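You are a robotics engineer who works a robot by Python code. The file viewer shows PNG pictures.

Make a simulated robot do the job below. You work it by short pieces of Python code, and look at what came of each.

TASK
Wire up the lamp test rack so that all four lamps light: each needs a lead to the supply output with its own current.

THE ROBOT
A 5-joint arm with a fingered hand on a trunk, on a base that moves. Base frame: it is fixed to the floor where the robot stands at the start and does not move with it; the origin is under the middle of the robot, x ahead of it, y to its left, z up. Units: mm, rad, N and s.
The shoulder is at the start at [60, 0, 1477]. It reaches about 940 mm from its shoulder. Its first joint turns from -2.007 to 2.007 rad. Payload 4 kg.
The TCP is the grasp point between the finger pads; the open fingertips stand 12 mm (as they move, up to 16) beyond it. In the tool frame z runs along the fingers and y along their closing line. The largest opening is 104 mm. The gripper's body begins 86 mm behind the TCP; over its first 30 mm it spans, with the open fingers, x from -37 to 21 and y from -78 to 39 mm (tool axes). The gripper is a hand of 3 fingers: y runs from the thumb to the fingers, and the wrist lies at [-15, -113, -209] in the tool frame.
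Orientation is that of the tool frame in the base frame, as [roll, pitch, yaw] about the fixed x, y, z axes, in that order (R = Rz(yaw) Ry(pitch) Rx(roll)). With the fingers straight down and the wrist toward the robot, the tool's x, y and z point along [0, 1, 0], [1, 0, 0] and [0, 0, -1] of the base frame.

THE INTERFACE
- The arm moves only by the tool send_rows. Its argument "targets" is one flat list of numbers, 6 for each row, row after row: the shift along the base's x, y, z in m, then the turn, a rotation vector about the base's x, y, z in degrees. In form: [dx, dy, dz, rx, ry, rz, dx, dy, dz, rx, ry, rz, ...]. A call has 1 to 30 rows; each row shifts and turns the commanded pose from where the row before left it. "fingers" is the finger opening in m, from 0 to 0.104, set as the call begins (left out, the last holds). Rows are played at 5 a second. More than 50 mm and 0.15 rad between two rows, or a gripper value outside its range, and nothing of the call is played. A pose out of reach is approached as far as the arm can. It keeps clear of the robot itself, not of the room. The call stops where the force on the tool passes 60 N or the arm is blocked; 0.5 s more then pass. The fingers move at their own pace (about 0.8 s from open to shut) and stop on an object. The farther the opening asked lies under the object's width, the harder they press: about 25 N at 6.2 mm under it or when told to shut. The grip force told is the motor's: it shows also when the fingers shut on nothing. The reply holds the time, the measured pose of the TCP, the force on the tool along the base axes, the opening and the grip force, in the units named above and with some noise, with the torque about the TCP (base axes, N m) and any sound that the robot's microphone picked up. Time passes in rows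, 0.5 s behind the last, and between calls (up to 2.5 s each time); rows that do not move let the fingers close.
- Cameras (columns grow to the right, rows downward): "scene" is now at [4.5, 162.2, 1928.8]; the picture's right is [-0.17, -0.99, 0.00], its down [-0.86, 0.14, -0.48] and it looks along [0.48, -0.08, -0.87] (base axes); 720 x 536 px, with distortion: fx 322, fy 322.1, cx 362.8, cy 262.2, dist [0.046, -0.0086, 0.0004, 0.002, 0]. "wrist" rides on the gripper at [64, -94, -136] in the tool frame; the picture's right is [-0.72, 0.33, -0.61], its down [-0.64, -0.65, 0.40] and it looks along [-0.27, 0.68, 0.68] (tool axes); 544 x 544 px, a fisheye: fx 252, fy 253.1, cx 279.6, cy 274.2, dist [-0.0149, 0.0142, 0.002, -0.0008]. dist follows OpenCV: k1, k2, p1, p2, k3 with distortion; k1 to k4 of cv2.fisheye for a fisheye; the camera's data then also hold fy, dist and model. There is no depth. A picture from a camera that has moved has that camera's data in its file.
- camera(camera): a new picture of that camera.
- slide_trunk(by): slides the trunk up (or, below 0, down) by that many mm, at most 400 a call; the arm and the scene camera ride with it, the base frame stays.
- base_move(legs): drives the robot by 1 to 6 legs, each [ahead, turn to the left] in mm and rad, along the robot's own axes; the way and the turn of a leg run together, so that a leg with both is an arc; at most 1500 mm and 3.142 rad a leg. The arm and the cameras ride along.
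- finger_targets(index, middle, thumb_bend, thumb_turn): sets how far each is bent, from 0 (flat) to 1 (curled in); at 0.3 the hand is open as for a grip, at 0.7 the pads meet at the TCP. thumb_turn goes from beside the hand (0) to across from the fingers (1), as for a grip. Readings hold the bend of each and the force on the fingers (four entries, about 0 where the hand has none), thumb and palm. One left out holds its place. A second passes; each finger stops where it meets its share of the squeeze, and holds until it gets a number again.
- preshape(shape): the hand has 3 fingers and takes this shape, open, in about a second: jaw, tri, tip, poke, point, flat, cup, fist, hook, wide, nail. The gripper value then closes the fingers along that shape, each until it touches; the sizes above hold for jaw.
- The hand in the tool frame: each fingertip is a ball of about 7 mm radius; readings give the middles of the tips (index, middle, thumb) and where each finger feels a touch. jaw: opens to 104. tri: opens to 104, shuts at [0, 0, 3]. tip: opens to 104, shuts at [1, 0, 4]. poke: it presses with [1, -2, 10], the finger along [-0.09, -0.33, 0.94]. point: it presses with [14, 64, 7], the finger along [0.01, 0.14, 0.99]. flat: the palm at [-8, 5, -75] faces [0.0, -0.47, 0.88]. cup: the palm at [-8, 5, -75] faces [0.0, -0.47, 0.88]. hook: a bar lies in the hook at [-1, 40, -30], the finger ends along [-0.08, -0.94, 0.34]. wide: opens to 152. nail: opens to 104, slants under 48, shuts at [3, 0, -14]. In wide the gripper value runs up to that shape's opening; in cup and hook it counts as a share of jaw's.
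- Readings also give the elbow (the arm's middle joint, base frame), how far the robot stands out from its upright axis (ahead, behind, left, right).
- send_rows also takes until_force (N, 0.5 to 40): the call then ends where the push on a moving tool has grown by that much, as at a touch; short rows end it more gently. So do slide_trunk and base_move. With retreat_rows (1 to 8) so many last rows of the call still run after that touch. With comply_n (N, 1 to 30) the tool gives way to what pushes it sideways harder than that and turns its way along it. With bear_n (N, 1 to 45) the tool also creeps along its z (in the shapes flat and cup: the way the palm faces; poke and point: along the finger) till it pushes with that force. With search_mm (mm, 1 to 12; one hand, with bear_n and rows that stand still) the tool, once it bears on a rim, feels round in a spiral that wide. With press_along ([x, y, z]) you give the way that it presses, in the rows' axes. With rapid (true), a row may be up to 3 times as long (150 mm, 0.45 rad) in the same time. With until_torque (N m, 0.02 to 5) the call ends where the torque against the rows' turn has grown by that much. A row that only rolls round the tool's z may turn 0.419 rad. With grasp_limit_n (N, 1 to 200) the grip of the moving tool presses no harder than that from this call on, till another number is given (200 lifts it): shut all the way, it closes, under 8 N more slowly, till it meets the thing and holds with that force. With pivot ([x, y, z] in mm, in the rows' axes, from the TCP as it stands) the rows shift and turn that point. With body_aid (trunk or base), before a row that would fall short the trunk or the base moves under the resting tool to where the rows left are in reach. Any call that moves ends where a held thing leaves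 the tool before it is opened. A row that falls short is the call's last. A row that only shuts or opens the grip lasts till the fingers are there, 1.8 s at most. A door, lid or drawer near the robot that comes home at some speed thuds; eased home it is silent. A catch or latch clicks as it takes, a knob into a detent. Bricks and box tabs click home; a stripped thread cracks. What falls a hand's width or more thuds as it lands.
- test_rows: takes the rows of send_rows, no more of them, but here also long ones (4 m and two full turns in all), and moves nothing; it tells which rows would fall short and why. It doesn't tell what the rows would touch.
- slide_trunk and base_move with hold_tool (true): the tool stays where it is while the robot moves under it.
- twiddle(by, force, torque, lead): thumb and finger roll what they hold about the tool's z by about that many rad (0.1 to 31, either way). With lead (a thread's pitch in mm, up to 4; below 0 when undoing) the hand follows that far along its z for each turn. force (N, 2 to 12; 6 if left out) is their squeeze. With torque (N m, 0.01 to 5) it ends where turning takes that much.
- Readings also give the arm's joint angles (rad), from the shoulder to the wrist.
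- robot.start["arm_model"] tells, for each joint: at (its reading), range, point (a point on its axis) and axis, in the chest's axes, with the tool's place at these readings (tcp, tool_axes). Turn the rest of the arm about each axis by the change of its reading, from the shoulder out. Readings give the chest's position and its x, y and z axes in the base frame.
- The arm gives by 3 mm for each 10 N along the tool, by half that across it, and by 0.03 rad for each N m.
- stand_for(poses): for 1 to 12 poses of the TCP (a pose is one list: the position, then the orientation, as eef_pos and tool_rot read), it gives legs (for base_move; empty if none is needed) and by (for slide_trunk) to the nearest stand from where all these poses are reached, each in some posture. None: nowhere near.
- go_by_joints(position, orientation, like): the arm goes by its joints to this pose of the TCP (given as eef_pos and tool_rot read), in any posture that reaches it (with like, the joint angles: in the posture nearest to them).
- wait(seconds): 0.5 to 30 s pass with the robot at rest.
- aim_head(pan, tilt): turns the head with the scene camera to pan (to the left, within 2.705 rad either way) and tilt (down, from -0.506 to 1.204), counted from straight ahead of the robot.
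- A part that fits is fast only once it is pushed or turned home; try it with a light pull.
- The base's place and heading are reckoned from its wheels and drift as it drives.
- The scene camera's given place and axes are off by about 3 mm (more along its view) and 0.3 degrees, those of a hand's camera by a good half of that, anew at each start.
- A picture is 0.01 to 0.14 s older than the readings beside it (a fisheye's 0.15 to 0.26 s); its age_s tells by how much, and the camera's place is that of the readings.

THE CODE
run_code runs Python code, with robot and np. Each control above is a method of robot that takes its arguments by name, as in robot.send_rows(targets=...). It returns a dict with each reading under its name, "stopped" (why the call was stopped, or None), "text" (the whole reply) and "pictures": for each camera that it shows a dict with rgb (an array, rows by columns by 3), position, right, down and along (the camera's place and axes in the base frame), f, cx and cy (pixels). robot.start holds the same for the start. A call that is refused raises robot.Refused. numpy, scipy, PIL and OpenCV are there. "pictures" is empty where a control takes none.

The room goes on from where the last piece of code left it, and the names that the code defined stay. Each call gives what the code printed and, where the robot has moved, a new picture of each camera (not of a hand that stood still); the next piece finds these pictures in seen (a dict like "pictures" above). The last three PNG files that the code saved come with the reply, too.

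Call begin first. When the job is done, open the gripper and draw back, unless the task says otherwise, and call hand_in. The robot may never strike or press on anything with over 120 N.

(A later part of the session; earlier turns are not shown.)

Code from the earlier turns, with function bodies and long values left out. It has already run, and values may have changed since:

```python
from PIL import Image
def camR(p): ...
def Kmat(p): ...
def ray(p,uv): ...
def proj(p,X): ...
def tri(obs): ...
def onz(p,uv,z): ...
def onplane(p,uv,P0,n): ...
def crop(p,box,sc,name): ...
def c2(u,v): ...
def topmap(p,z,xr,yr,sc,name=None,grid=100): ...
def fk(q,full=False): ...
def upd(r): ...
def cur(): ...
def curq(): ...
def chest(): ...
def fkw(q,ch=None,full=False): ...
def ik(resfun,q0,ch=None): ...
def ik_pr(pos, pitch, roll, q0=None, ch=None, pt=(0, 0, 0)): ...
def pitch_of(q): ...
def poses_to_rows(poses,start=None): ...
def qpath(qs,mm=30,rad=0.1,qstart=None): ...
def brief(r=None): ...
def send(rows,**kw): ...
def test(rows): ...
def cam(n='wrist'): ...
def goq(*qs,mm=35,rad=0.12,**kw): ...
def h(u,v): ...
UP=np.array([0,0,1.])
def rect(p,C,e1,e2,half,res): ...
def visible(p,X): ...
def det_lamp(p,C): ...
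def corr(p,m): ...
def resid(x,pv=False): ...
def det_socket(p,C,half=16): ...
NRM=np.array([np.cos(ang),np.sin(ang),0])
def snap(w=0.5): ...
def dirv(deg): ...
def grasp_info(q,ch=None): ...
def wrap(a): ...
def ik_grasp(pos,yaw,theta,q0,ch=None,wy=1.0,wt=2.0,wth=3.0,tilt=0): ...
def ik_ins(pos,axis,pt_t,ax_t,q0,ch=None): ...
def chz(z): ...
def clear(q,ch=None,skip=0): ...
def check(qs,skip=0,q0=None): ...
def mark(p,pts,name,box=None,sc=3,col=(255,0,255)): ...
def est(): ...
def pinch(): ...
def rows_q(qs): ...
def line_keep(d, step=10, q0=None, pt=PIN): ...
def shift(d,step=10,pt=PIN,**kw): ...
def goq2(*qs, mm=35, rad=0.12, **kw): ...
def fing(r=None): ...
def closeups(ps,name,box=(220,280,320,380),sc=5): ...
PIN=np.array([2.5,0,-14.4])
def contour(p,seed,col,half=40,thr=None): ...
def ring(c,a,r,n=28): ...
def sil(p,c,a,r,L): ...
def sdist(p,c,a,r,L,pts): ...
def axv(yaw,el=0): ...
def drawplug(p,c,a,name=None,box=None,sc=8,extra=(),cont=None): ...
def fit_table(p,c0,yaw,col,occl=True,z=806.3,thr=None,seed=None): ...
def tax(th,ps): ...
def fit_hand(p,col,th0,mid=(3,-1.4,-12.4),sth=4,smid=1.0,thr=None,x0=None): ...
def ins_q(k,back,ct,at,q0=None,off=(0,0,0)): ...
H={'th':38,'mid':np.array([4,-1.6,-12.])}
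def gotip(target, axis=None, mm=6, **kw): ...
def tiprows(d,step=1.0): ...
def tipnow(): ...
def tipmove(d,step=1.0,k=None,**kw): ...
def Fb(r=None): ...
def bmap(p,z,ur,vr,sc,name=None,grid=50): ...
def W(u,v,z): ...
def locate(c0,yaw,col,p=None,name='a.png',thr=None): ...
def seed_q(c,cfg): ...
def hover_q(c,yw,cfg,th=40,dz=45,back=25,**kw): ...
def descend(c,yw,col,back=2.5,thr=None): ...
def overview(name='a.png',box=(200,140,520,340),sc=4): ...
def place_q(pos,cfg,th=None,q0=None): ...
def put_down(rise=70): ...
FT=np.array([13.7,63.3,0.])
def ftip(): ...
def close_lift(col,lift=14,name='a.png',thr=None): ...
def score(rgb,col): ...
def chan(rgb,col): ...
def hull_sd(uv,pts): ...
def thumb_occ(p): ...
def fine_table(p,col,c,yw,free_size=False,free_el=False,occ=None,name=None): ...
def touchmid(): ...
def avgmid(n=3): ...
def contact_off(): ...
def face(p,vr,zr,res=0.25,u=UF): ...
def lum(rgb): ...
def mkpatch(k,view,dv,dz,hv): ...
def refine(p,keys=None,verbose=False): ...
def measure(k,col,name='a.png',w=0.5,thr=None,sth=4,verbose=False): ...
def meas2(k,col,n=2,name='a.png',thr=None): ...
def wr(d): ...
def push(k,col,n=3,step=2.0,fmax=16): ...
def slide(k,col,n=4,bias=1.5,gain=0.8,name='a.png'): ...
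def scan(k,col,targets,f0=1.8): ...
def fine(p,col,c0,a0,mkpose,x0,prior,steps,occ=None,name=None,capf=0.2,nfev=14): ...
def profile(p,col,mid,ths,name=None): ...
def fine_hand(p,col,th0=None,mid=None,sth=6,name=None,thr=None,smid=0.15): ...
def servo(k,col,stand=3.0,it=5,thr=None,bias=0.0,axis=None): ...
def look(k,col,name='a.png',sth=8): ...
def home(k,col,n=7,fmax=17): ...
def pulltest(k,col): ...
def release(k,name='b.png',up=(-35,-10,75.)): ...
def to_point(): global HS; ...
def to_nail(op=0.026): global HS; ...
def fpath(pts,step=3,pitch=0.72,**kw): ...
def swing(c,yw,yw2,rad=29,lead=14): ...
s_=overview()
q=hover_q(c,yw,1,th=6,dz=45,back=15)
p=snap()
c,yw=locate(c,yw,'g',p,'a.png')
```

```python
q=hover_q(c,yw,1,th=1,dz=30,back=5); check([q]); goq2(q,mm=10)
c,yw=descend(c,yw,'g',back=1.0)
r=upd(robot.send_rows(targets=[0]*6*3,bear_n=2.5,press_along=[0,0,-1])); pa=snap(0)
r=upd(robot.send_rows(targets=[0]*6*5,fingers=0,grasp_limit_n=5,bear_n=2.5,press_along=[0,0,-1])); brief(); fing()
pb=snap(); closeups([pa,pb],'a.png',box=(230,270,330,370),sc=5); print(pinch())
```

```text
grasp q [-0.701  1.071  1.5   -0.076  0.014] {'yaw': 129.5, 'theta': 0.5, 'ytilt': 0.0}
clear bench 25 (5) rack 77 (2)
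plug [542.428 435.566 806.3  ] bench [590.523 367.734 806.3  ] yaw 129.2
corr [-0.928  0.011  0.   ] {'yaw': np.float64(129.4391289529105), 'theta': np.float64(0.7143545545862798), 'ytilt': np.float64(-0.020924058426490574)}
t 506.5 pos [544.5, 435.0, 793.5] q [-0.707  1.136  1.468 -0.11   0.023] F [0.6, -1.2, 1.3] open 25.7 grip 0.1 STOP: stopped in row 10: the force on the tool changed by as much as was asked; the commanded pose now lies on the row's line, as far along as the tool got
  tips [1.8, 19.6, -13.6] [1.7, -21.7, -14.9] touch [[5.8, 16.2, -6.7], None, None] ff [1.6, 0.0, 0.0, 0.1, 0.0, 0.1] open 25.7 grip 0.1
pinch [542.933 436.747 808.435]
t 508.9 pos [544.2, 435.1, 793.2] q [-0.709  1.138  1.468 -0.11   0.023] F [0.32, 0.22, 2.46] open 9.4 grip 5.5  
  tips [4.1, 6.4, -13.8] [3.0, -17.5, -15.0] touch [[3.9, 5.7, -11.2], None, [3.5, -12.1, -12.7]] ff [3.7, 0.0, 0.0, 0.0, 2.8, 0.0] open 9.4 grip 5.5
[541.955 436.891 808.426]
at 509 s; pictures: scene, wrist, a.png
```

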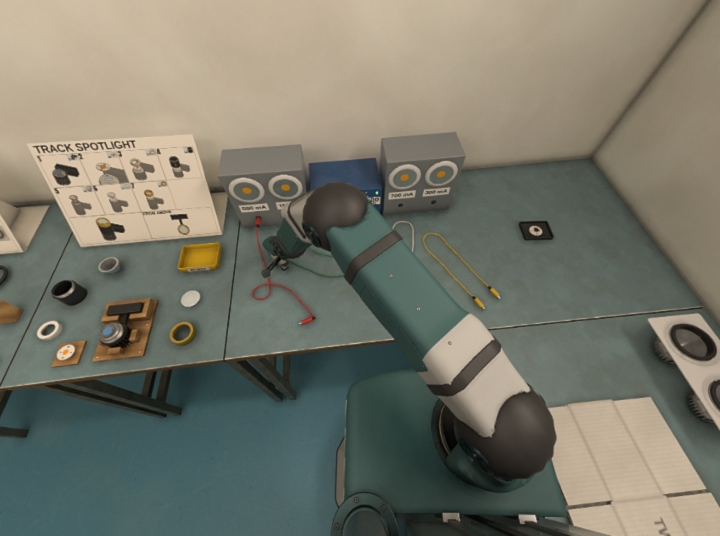

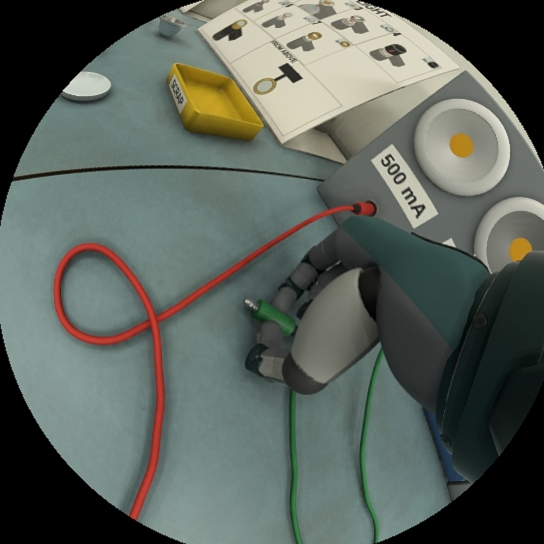

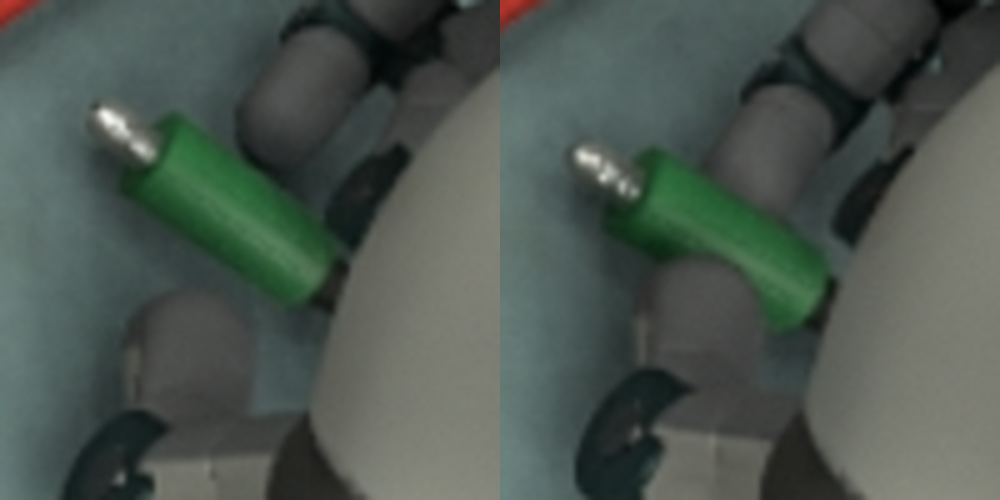

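```python
def family(P1,th1,n=14,q0=None,**kw):
    q=curq() if q0 is None else q0; p_,R_=fkw(q); P0=p_+R_@PIN; th0=grasp_info(q)['theta']; off=P0-pinch(); qs=[]
    for i in range(1,n+1):
        q,e=ik_grasp(P0+(P1+off-P0)*i/n,0,th0+(th1-th0)*i/n,q,wy=0,wt=6); qs.append(q)
    return send(rows_q(qs),**kw)
r=shift([0,0,3.5],1.5); brief(); fing()
ps=[snap()]
P1=W(580,358,811.5); family(P1,20,10); brief(); fing(); ps.append(snap())
P1=W(570,345,811.0); family(P1,42,10); brief(); fing(); ps.append(snap())
closeups(ps,'a.png',box=(230,270,330,370),sc=4); print(pinch(),grasp_info(curq()))
```

```text
t 510.5 pos [542.5, 435.5, 795.1] q [-0.709  1.133  1.473 -0.11   0.024] F [-0.8, -0.2, 0.0] open 7.1 grip 4.8  
  tips [4.1, 6.4, -13.8] [3.3, -15.8, -14.5] touch [[3.4, 3.3, -13.4], None, [3.8, -9.1, -11.6]] ff [5.8, 0.1, 0.0, 0.0, 5.8, 0.1] open 7.1 grip 4.8
t 513.2 pos [533.2, 426.2, 797.3] q [-0.684  1.107  1.616 -0.3    0.545] F [0.3, -0.2, 1.0] open 7.1 grip 5.5  
  tips [4.1, 6.4, -13.8] [3.3, -15.8, -14.5] touch [[2.3, 3.2, -13.8], None, [4.1, -10.6, -13.0]] ff [6.0, 0.0, 0.1, 0.0, 5.7, 0.1] open 7.1 grip 5.5
t 516.0 pos [525.5, 417.4, 800.0] q [-0.67   1.154  1.768 -0.716  0.981] F [0.5, 0.6, 2.6] open 7.1 grip 5.1  
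  tips [4.1, 6.4, -13.8] [3.3, -15.8, -14.5] touch [[3.6, 3.4, -12.5], None, [2.8, -10.5, -13.0]] ff [6.4, 0.0, 0.1, 0.0, 5.8, 0.0] open 7.1 grip 5.1
[525.387 409.86  812.178] {'yaw': np.float64(86.8144832250232), 'theta': np.float64(42.05043373828669), 'ytilt': np.float64(0.12053970377708582)}
at 517 s; pictures: scene, wrist, a.png
```

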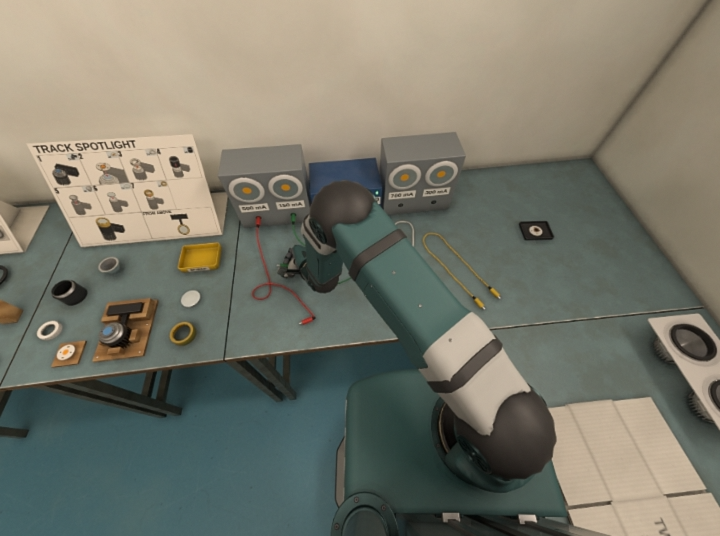

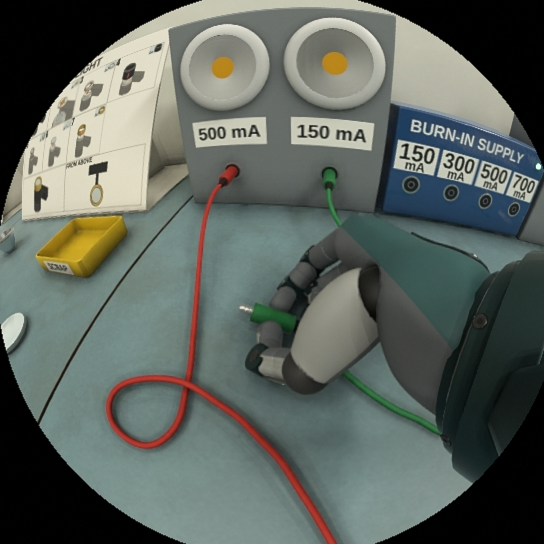

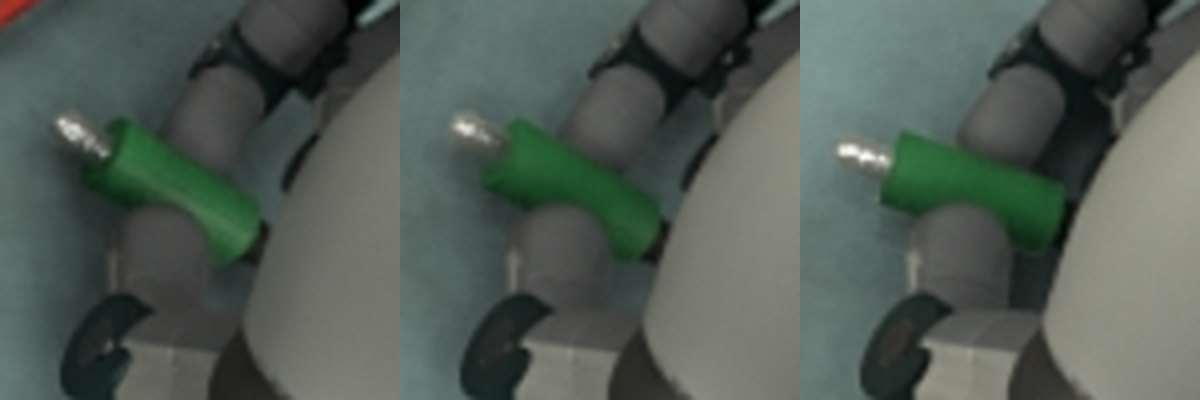

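```python
r=upd(robot.send_rows(targets=[0]*6*3,fingers=0,grasp_limit_n=3))
r=shift([0,0,-3.5],1,until_force=2.5); brief(); fing(); print(pinch()); ps=[snap()]
r=upd(robot.send_rows(targets=[0]*18,fingers=0.026)); fing(); ps.append(snap())
r=shift([0,0,22],6); brief()
p=snap(); ps.append(p); closeups(ps,'b.png',box=(230,270,330,370),sc=4)
c,yw=locate(pinch(),87,'g',p,'a.png')
```

```text
t 518.3 pos [526.2, 417.6, 796.1] q [-0.67   1.164  1.761 -0.721  0.981] F [-0.4, 0.4, 0.9] open 8.3 grip 2.7  
  tips [4.1, 6.4, -13.8] [3.0, -17.3, -14.6] touch [[3.2, 1.7, -14.1], None, [4.2, -12.5, -12.3]] ff [3.0, 0.0, 0.1, 0.1, 3.5, 0.1] open 8.3 grip 2.7
[525.548 409.747 808.531]
  tips [2.9, 17.7, -14.1] [2.1, -22.2, -16.1] touch [[-3.5, 21.1, -7.4], None, [-2.5, -24.1, -8.0]] ff [0.5, 0.1, 0.1, 0.1, 1.3, 0.0] open 25.8 grip 0.1
t 522.1 pos [526.6, 417.0, 816.3] q [-0.67   1.107  1.801 -0.703  0.981] F [-0.1, 0.1, -1.4] open 26.7 grip 0.0  
plug [514.931 416.469 806.3  ] bench [560.944 352.055 806.3  ] yaw 120.1
at 523 s; pictures: scene, wrist, b.png, a.png
```

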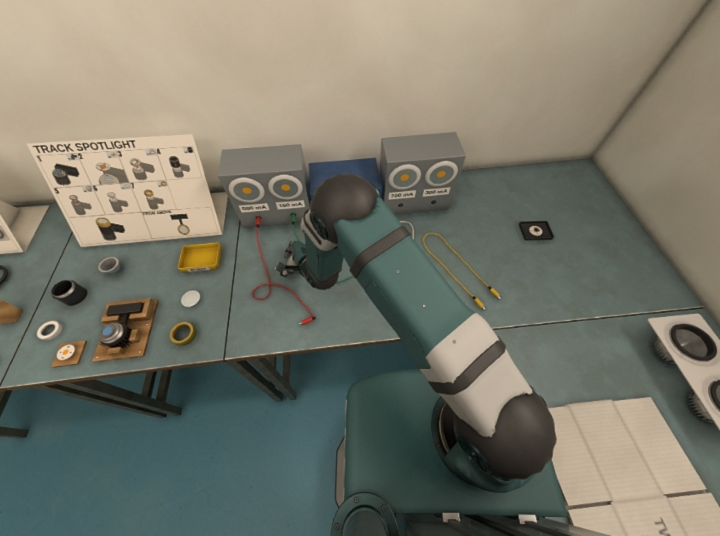

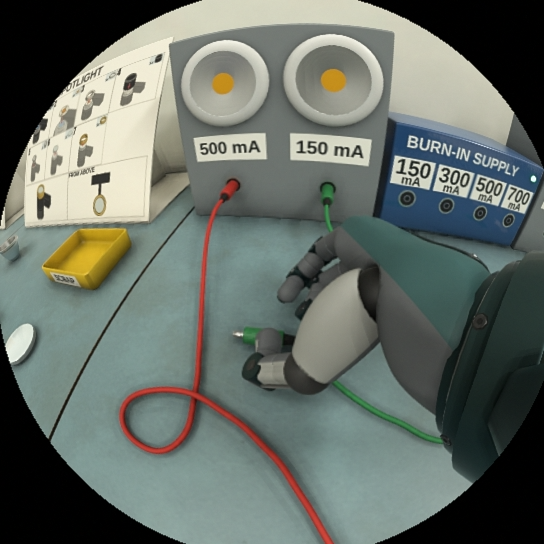

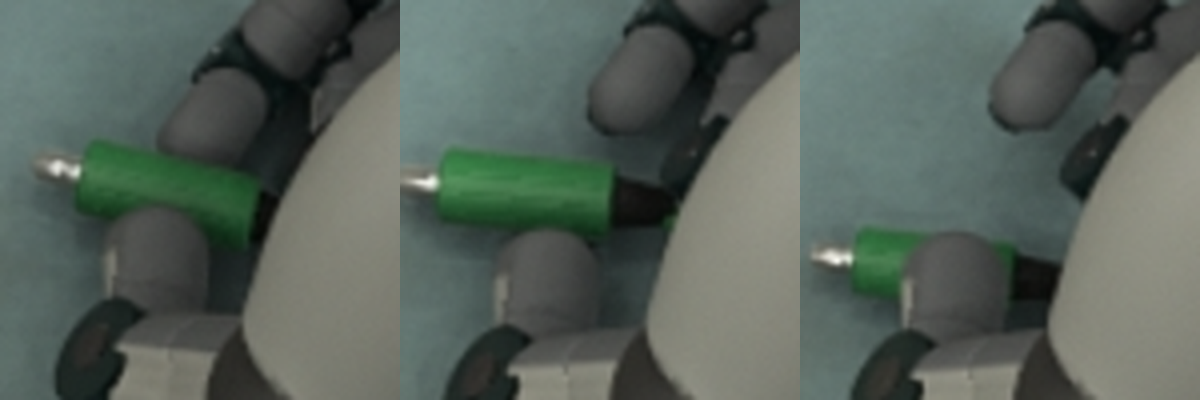

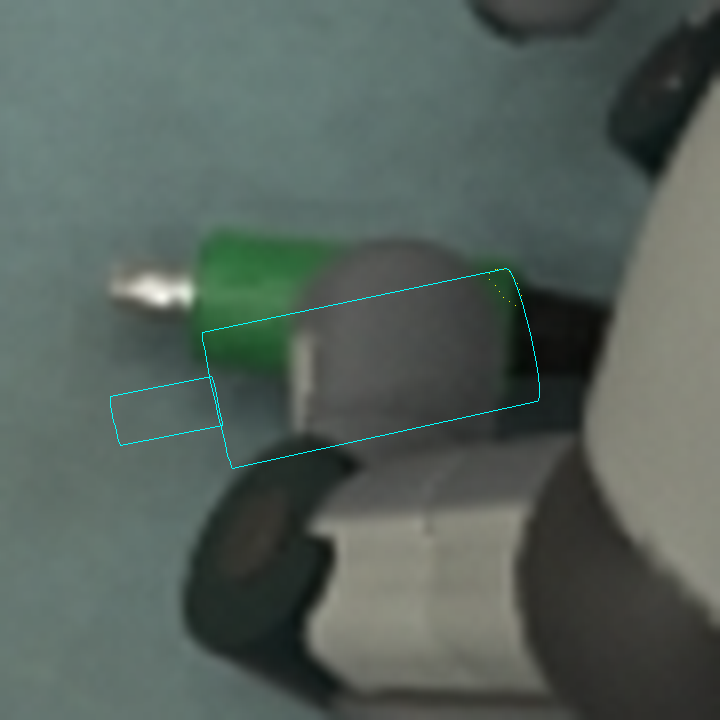

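```python
c,yw=locate(pinch()+axv(np.radians(87))*6,87,'g',ps[1],'b.png')
r=shift(-axv(np.radians(87))*15-dirv(0)*8+UP*5,6)
p=snap(); c,yw=locate(c,yw,'g',p,'a.png')
```

```text
plug [519.284 420.512 806.3  ] bench [565.748 355.55  806.3  ] yaw 101.0
plug [518.319 418.734 806.3  ] bench [564.578 353.899 806.3  ] yaw 94.1
at 524 s; pictures: scene, wrist, b.png, a.png
```

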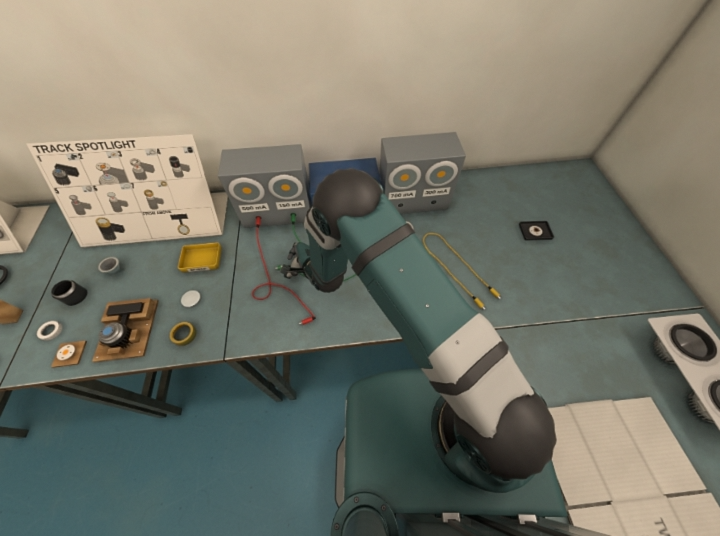

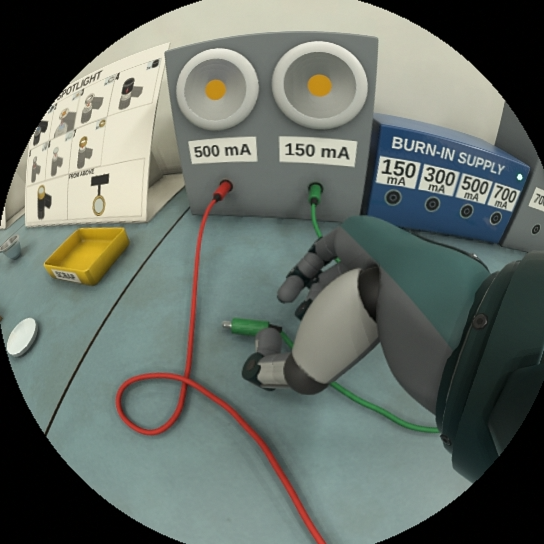

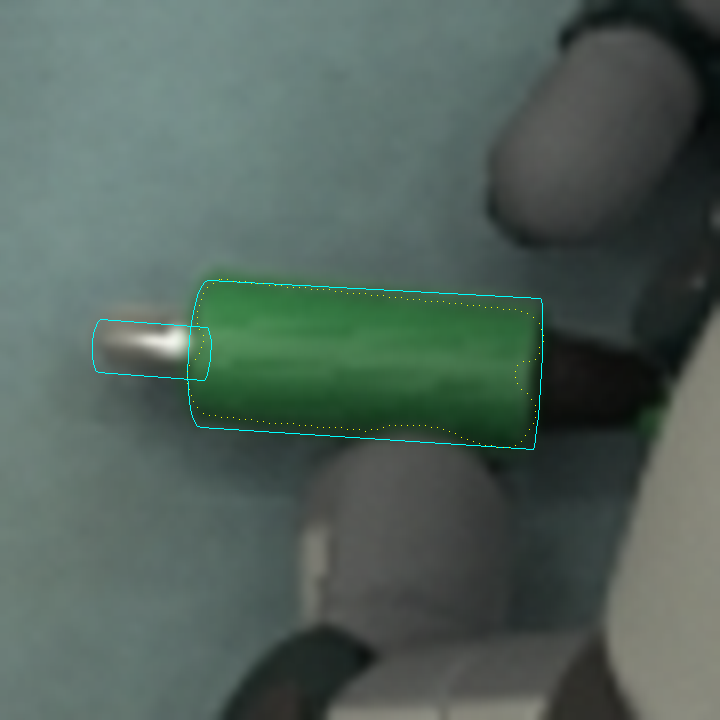

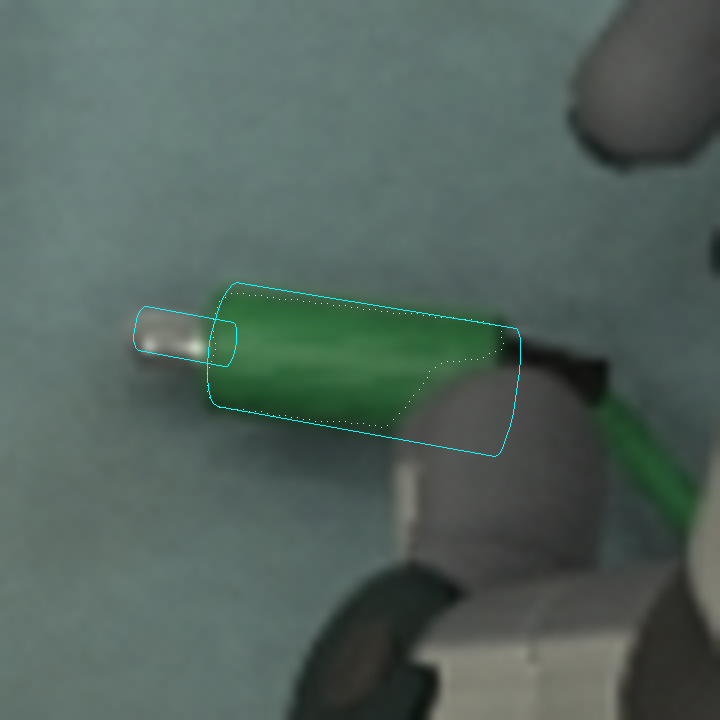

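```python
c=np.array([519.0,420.0,806.3]); yw=99
q=hover_q(c,yw,1,th=35,dz=26,back=8,wth=8); check([q]); goq2(q,mm=8)
def descend2(c,yw,back=2.5):
    r=shift(c-axv(np.radians(yw))*back+UP*12-pinch(),6); upd(robot.wait(seconds=0.5))
    d=c-axv(np.radians(yw))*back-pinch(); d[2]=0; print('corr',d,grasp_info(curq()))
    if np.linalg.norm(d)>1.0: shift(d,5)
    r=shift([0,0,-16],2,until_force=2.5); brief(); fing(); print('pinch',pinch())
descend2(c,yw)
p=snap(); c,yw=locate(c,yw,'g',p,'a.png'); print('rel',p['R'].T@(c-p['tcp'])-PIN, (c-pinch())@axv(np.radians(yw)))
```

```text
grasp q [-0.679  1.064  1.792 -0.573  0.858] {'yaw': 91.7, 'theta': 34.9, 'ytilt': 0.1}
clear bench 21 (5) rack 111 (2)
corr [-0.432 -0.677  0.   ] {'yaw': np.float64(91.9135379159424), 'theta': np.float64(35.16396591742101), 'ytilt': np.float64(0.005379169355798587)}
t 528.7 pos [519.8, 424.3, 794.2] q [-0.686  1.131  1.738 -0.588  0.864] F [0.6, -0.4, 2.0] open 25.6 grip 0.1 STOP: stopped in row 7: the force on the tool changed by as much as was asked; the commanded pose now lies on the row's line, as far along as the tool got
  tips [1.9, 19.5, -14.3] [2.9, -20.5, -15.7] touch [None, [-11.6, 1.6, -22.9], [-1.8, -22.3, -7.7]] ff [0.1, 0.6, 0.1, 0.1, 1.6, 0.0] open 25.6 grip 0.1
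pinch [520.206 418.09  808.725]
plug [521.571 419.245 806.3  ] bench [567.868 354.019 806.3  ] yaw 88.1
rel [0.847 0.506 1.539] 1.1043258650617458
at 529 s; pictures: scene, wrist, a.png
```

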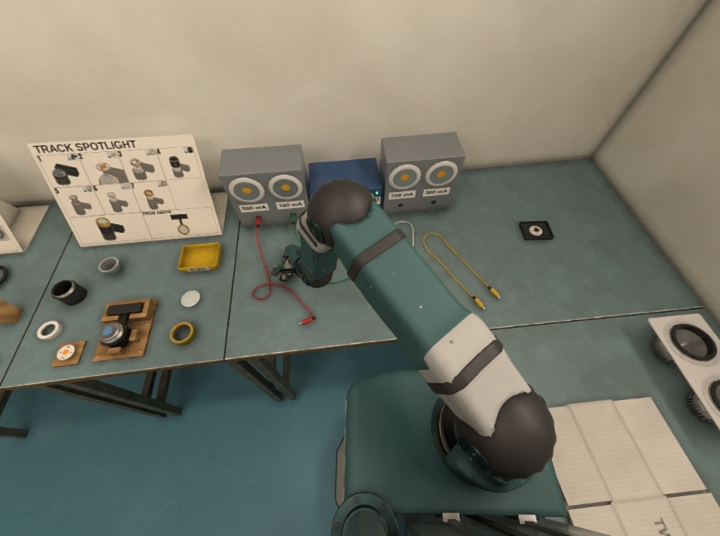

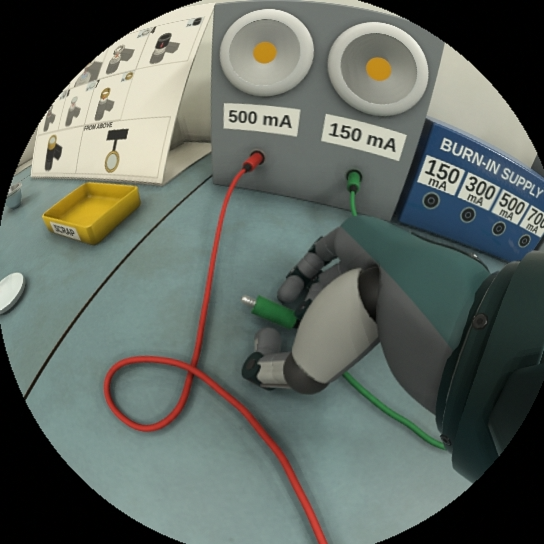

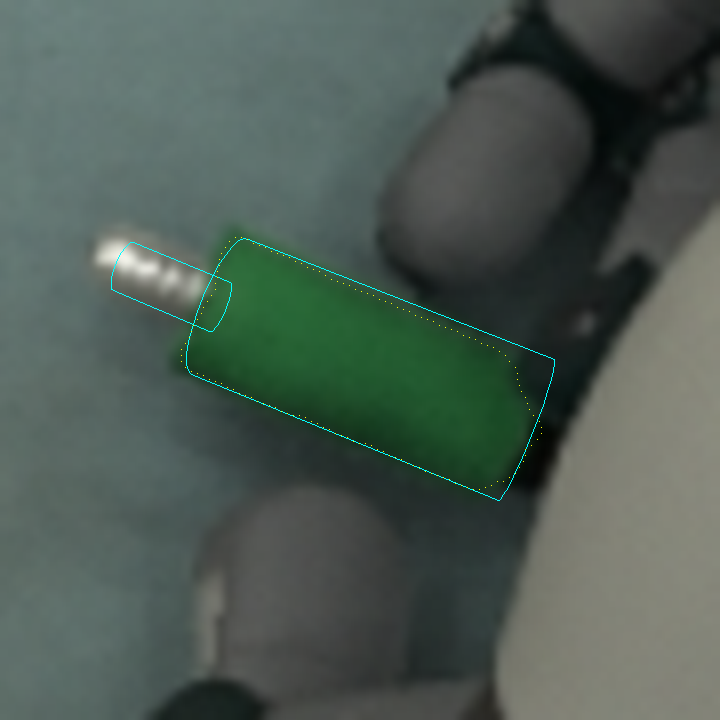

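```python
close_lift('g'); print(avgmid()); p=snap(); o=profile(p,'g',H['mid'],range(16,45,3))
```

```text
t 533.2 pos [520.7, 424.2, 793.6] q [-0.686  1.134  1.738 -0.592  0.864] F [0.04, -0.05, 1.73] open 9.4 grip 2.8  
  tips [3.1, 10.2, -14.6] [2.5, -14.2, -14.8] touch [[2.0, 6.6, -12.8], None, [2.1, -10.0, -13.1]] ff [4.3, 0.0, 0.1, 0.0, 5.1, 0.1] open 9.4 grip 2.8
t 534.3 pos [521.1, 424.4, 807.0] q [-0.688  1.1    1.759 -0.578  0.864] F [-1.3, 0.7, -0.8] open 9.3 grip 2.7  
  tips [3.1, 10.2, -14.6] [2.5, -14.2, -14.8] touch [[3.2, 4.8, -13.7], None, [3.3, -7.7, -15.3]] ff [3.2, 0.0, 0.1, 0.1, 3.2, 0.0] open 9.3 grip 2.7
t 536.1 pos [521.1, 424.5, 806.9] q [-0.688  1.1    1.759 -0.578  0.864] F [0.05, 0.21, -0.18] open 6.1 grip 10.0  
  tips [3.5, 9.3, -12.8] [3.2, -13.4, -15.5] touch [[3.1, 4.9, -14.8], None, [2.8, -8.4, -15.5]] ff [9.9, 0.0, 0.1, 0.0, 9.9, 0.1] open 6.1 grip 10.0
hand [  4.21   -1.731 -12.008] [34.459  0.885]
[  3.033  -1.417 -14.417]
 th 16 psi -12.0 scale 1.010 cost 70.4
 th 19 psi -10.1 scale 1.004 cost 45.9
 th 22 psi -8.1 scale 1.006 cost 41.9
 th 25 psi -5.9 scale 1.007 cost 52.5
 th 28 psi -3.8 scale 1.008 cost 72.3
 th 31 psi -1.6 scale 1.013 cost 98.0
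 th 34 psi 0.6 scale 1.019 cost 125.5
 th 37 psi 2.8 scale 1.028 cost 157.8
 th 40 psi 4.9 scale 1.043 cost 193.1
 th 43 psi 7.0 scale 1.064 cost 221.5
at 539 s; pictures: scene, wrist, a.png, b.png
```

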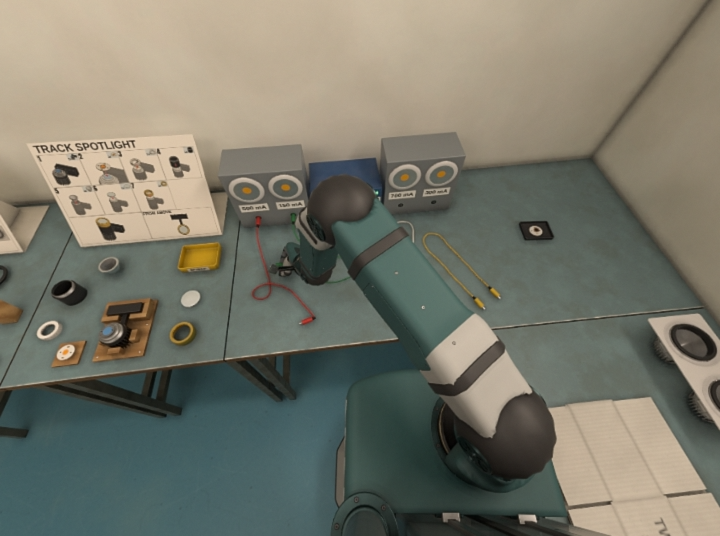

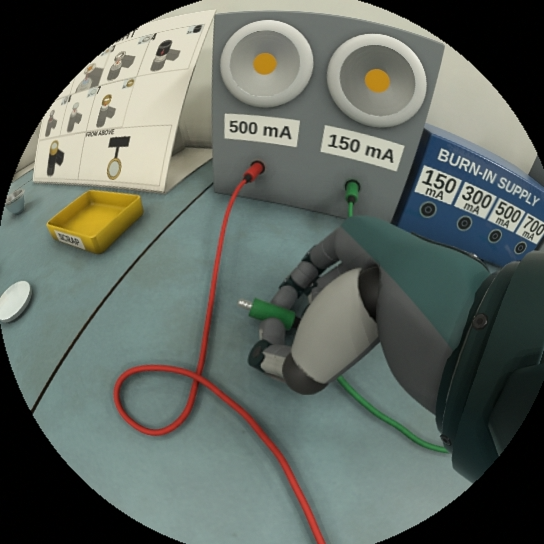

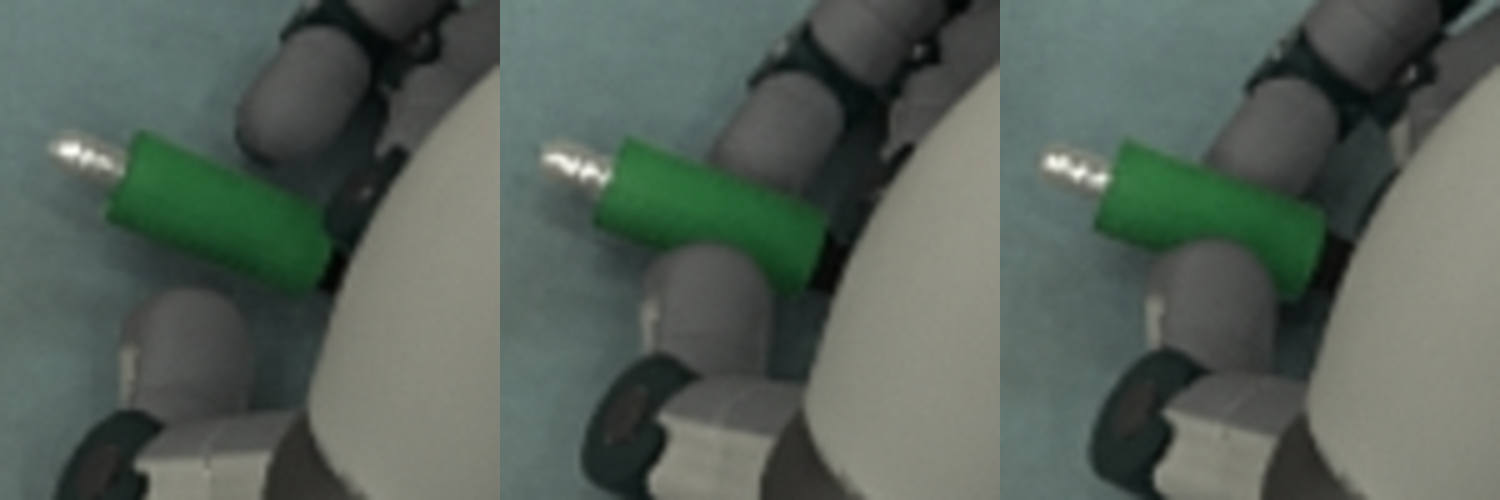

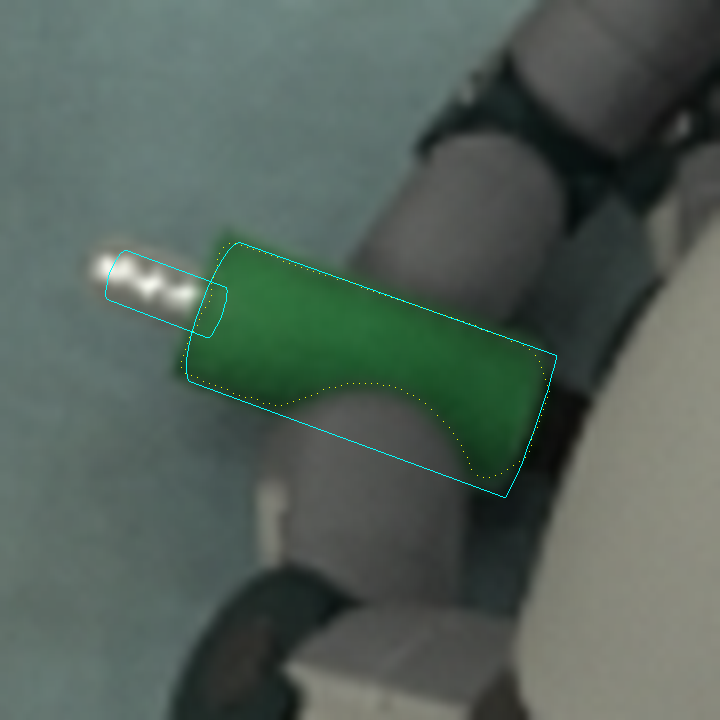

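```python
H['th']=21.5
ct,at,an,e=fine_hand(p,'g',sth=3); H.update(ct=ct,at=at); print(ct,an)
k='S150'
qi=ins_q(k,-9,ct,at,np.array([-0.4,1.1,1.5,0,2.3])); print(qi,clear(qi,skip=2))
q5=ins_q(k,50,ct,at,qi,off=(0,0,25)); print(q5)
r=shift([0,0,60],12); brief()
check([q5])
```

```text
[  6.025  -2.535 -12.903] [20.429 -9.177]
[-0.437  1.221  1.059  0.672  2.241] ((np.float64(20.07177950499704), '3'), (np.float64(0.7476947076630722), '5'))
[-0.467  1.017  1.41   0.522  2.271]
t 540.0 pos [521.6, 424.5, 868.8] q [-0.686  0.937  1.847 -0.503  0.862] F [0.2, -0.5, -0.5] open 6.5 grip 10.2  
clear bench 43 (3) rack 47 (16)
at 540 s; pictures: scene, wrist
```

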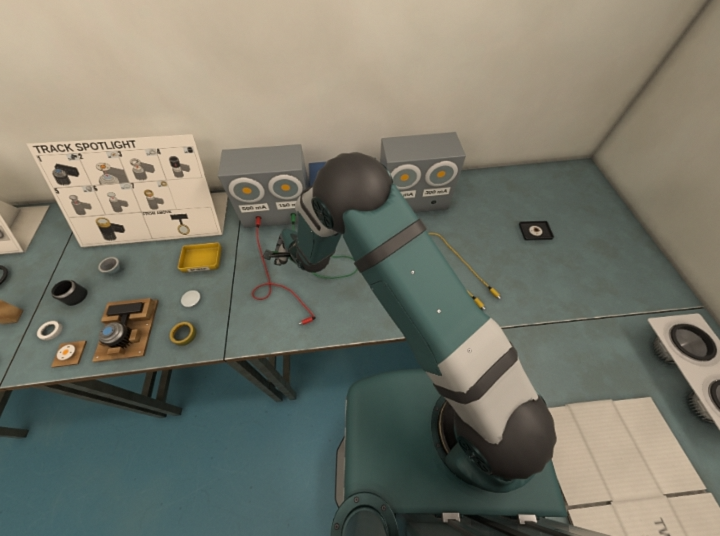

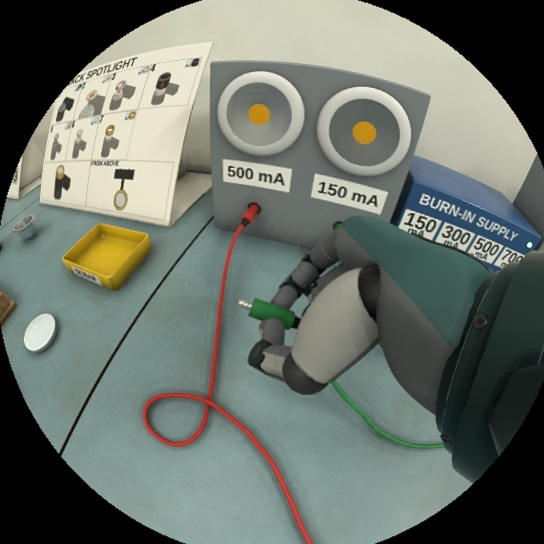

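```python
goq2(q5,mm=20,rad=0.08); brief(); fing(); print(avgmid())
p=refine(snap()); o=profile(p,'g',H['mid'],range(13,35,3)); ps=[]
p=measure(k,'g')
```

```text
t 544.8 pos [627.8, 306.0, 854.5] q [-0.468  1.018  1.417  0.517  2.276] F [-0.3, 0.1, -0.5] open 5.2 grip 9.9  
  tips [4.3, 8.8, -13.6] [3.4, -14.1, -15.4] touch [[2.7, 3.3, -13.3], None, [2.6, -9.2, -14.1]] ff [9.9, 0.0, 0.0, 0.0, 9.8, 0.0] open 5.2 grip 9.9
[  3.183  -2.4   -13.283]
 th 13 psi -10.0 scale 1.010 cost 328.9
 th 16 psi -9.7 scale 1.010 cost 245.7
 th 19 psi -7.8 scale 1.008 cost 206.9
 th 22 psi -5.7 scale 1.010 cost 209.3
 th 25 psi -3.7 scale 1.008 cost 210.6
 th 28 psi -1.5 scale 1.011 cost 226.9
 th 31 psi 0.6 scale 1.018 cost 249.0
 th 34 psi 2.6 scale 1.024 cost 276.5
hand [  6.246  -2.916 -12.012] [20.828 -6.677] 194.48 | tip-sock [-50.852   0.162  21.125] | sockdet [ 0.011 -0.244 -0.038] 0.92 | axis L,U [-1.563 -2.028] | cam-face 50.6
at 547 s; pictures: scene, wrist, a.png
```

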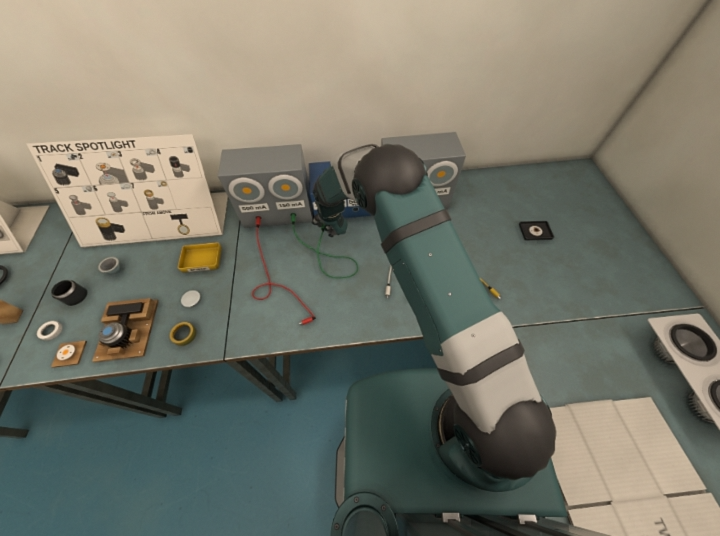

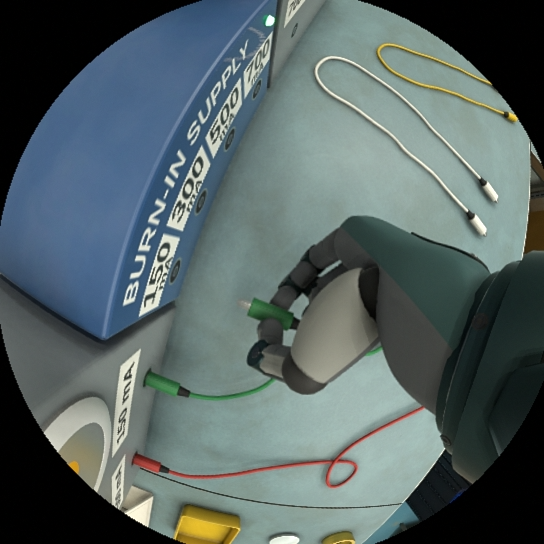

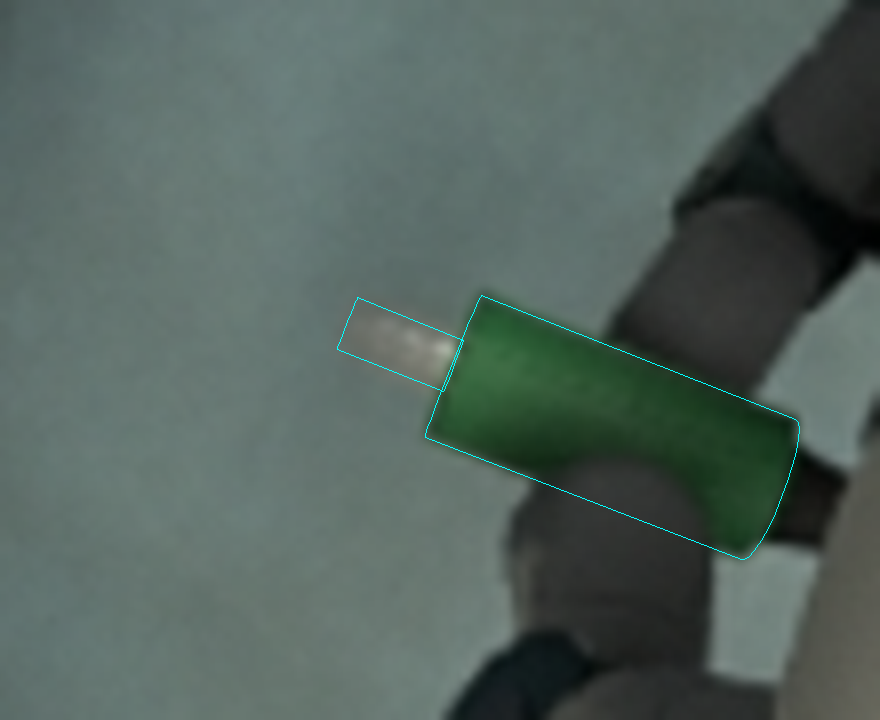

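```python
P1=W(575,345,850); q=place_q(P1,1,th=47); check([q]); goq2(q,mm=20,rad=0.08); brief()
r=shift([0,0,-28],7); brief(); fing()
r=upd(robot.send_rows(targets=[0]*6*3,fingers=0,grasp_limit_n=6)); fing(); ps=[snap()]
r=shift([0,0,-9],1.5,until_force=3.5); brief(); fing(); print(pinch()); ps.append(snap())
closeups(ps,'a.png',box=(230,270,330,370),sc=5)
```

```text
place q [-0.668  1.08   1.83  -0.763  1.06 ] {'yaw': 84.1, 'theta': 47.0, 'ytilt': 0.0}
clear bench 22 (3) rack 50 (16)
t 552.0 pos [530.9, 420.8, 839.2] q [-0.667  1.079  1.829 -0.763  1.065] F [0.8, -1.3, -0.9] open 5.5 grip 10.0  
t 553.3 pos [534.2, 418.2, 810.8] q [-0.663  1.155  1.78  -0.791  1.063] F [-0.7, 0.3, 0.3] open 5.5 grip 10.3  
  tips [2.7, 9.2, -13.0] [3.4, -13.1, -14.9] touch [[2.9, 5.2, -12.8], None, [3.3, -8.4, -15.0]] ff [10.4, 0.0, 0.1, 0.1, 10.4, 0.1] open 5.5 grip 10.3
  tips [4.0, 8.3, -13.6] [3.2, -13.7, -15.2] touch [[3.6, 4.9, -12.9], None, [2.8, -6.7, -13.8]] ff [5.6, 0.1, 0.1, 0.1, 5.5, 0.0] open 5.6 grip 3.2
t 556.6 pos [532.2, 420.3, 803.0] q [-0.667  1.18   1.761 -0.796  1.063] F [-0.1, 0.3, -0.2] open 5.5 grip 3.4  
  tips [4.0, 8.3, -13.6] [2.9, -14.0, -14.5] touch [[2.8, 4.8, -13.5], None, [3.0, -7.9, -13.5]] ff [5.3, 0.1, 0.1, 0.0, 5.3, 0.0] open 5.5 grip 3.4
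[530.923 411.401 814.667]
at 557 s; pictures: scene, wrist, a.png
```

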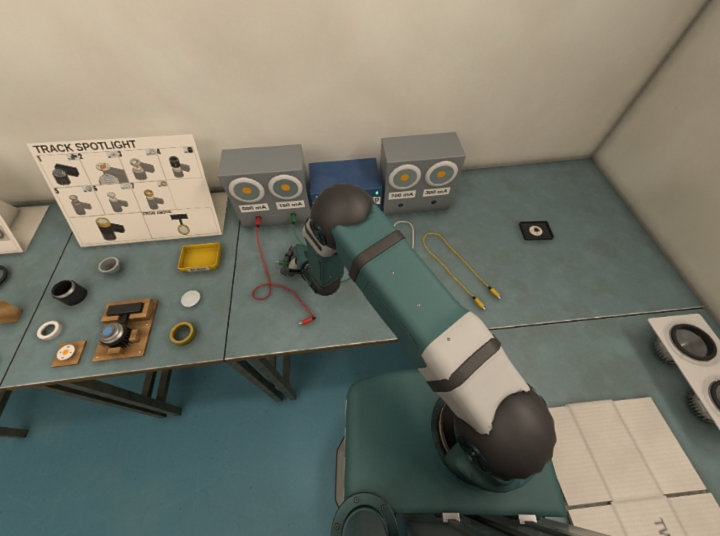

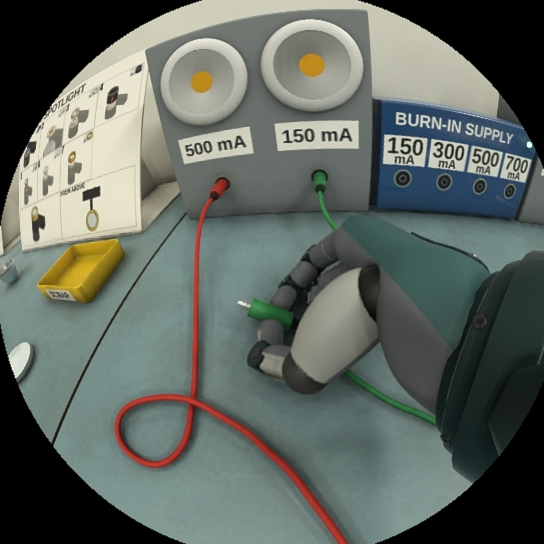

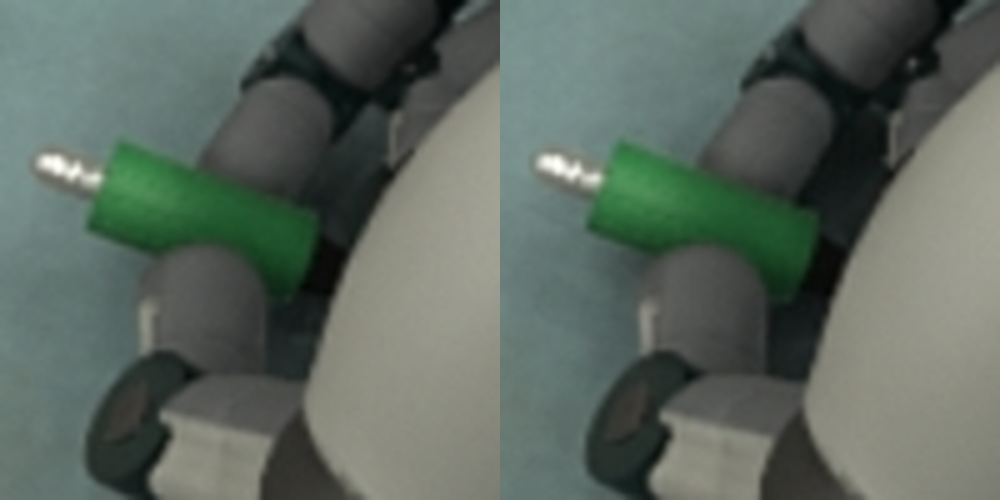

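```python
ps=[]
for i in range(4):
    r=shift([0,0,-1.7],0.9); p=snap(); ps.append(p); print(pinch(),Fb()); fing()
    if Fb()[2]>5 or pinch()[2]<808.3: break
closeups(ps,'a.png',box=(230,270,330,370),sc=4)
```

```text
[531.366 411.644 813.203] [-0.311  0.098  0.   ]
  tips [4.0, 8.3, -13.6] [2.9, -14.0, -14.5] touch [[3.3, 4.4, -12.0], None, [3.3, -8.6, -14.0]] ff [5.3, 0.0, 0.0, 0.0, 5.3, 0.0] open 5.5 grip 2.6
[531.087 410.862 811.   ] [-0.047  0.449  0.44 ]
  tips [4.0, 8.3, -13.6] [2.9, -14.0, -14.5] touch [[2.8, 5.1, -12.2], None, [3.0, -7.9, -14.1]] ff [5.3, 0.1, 0.0, 0.1, 5.3, 0.0] open 5.6 grip 3.1
[531.205 411.388 810.079] [0.036 0.298 0.77 ]
  tips [4.0, 8.3, -13.6] [2.9, -14.0, -14.5] touch [[2.5, 5.4, -13.7], None, [3.6, -8.0, -14.6]] ff [5.3, 0.1, 0.0, 0.1, 5.4, 0.0] open 5.6 grip 2.8
[530.947 411.695 808.654] [-0.138  1.195  3.   ]
  tips [3.8, 8.5, -12.5] [2.7, -14.2, -15.1] touch [[3.1, 3.8, -12.6], None, [2.9, -7.7, -14.0]] ff [7.0, 0.1, 0.1, 0.1, 7.2, 0.0] open 5.9 grip 5.7
at 562 s; pictures: scene, wrist, a.png
```

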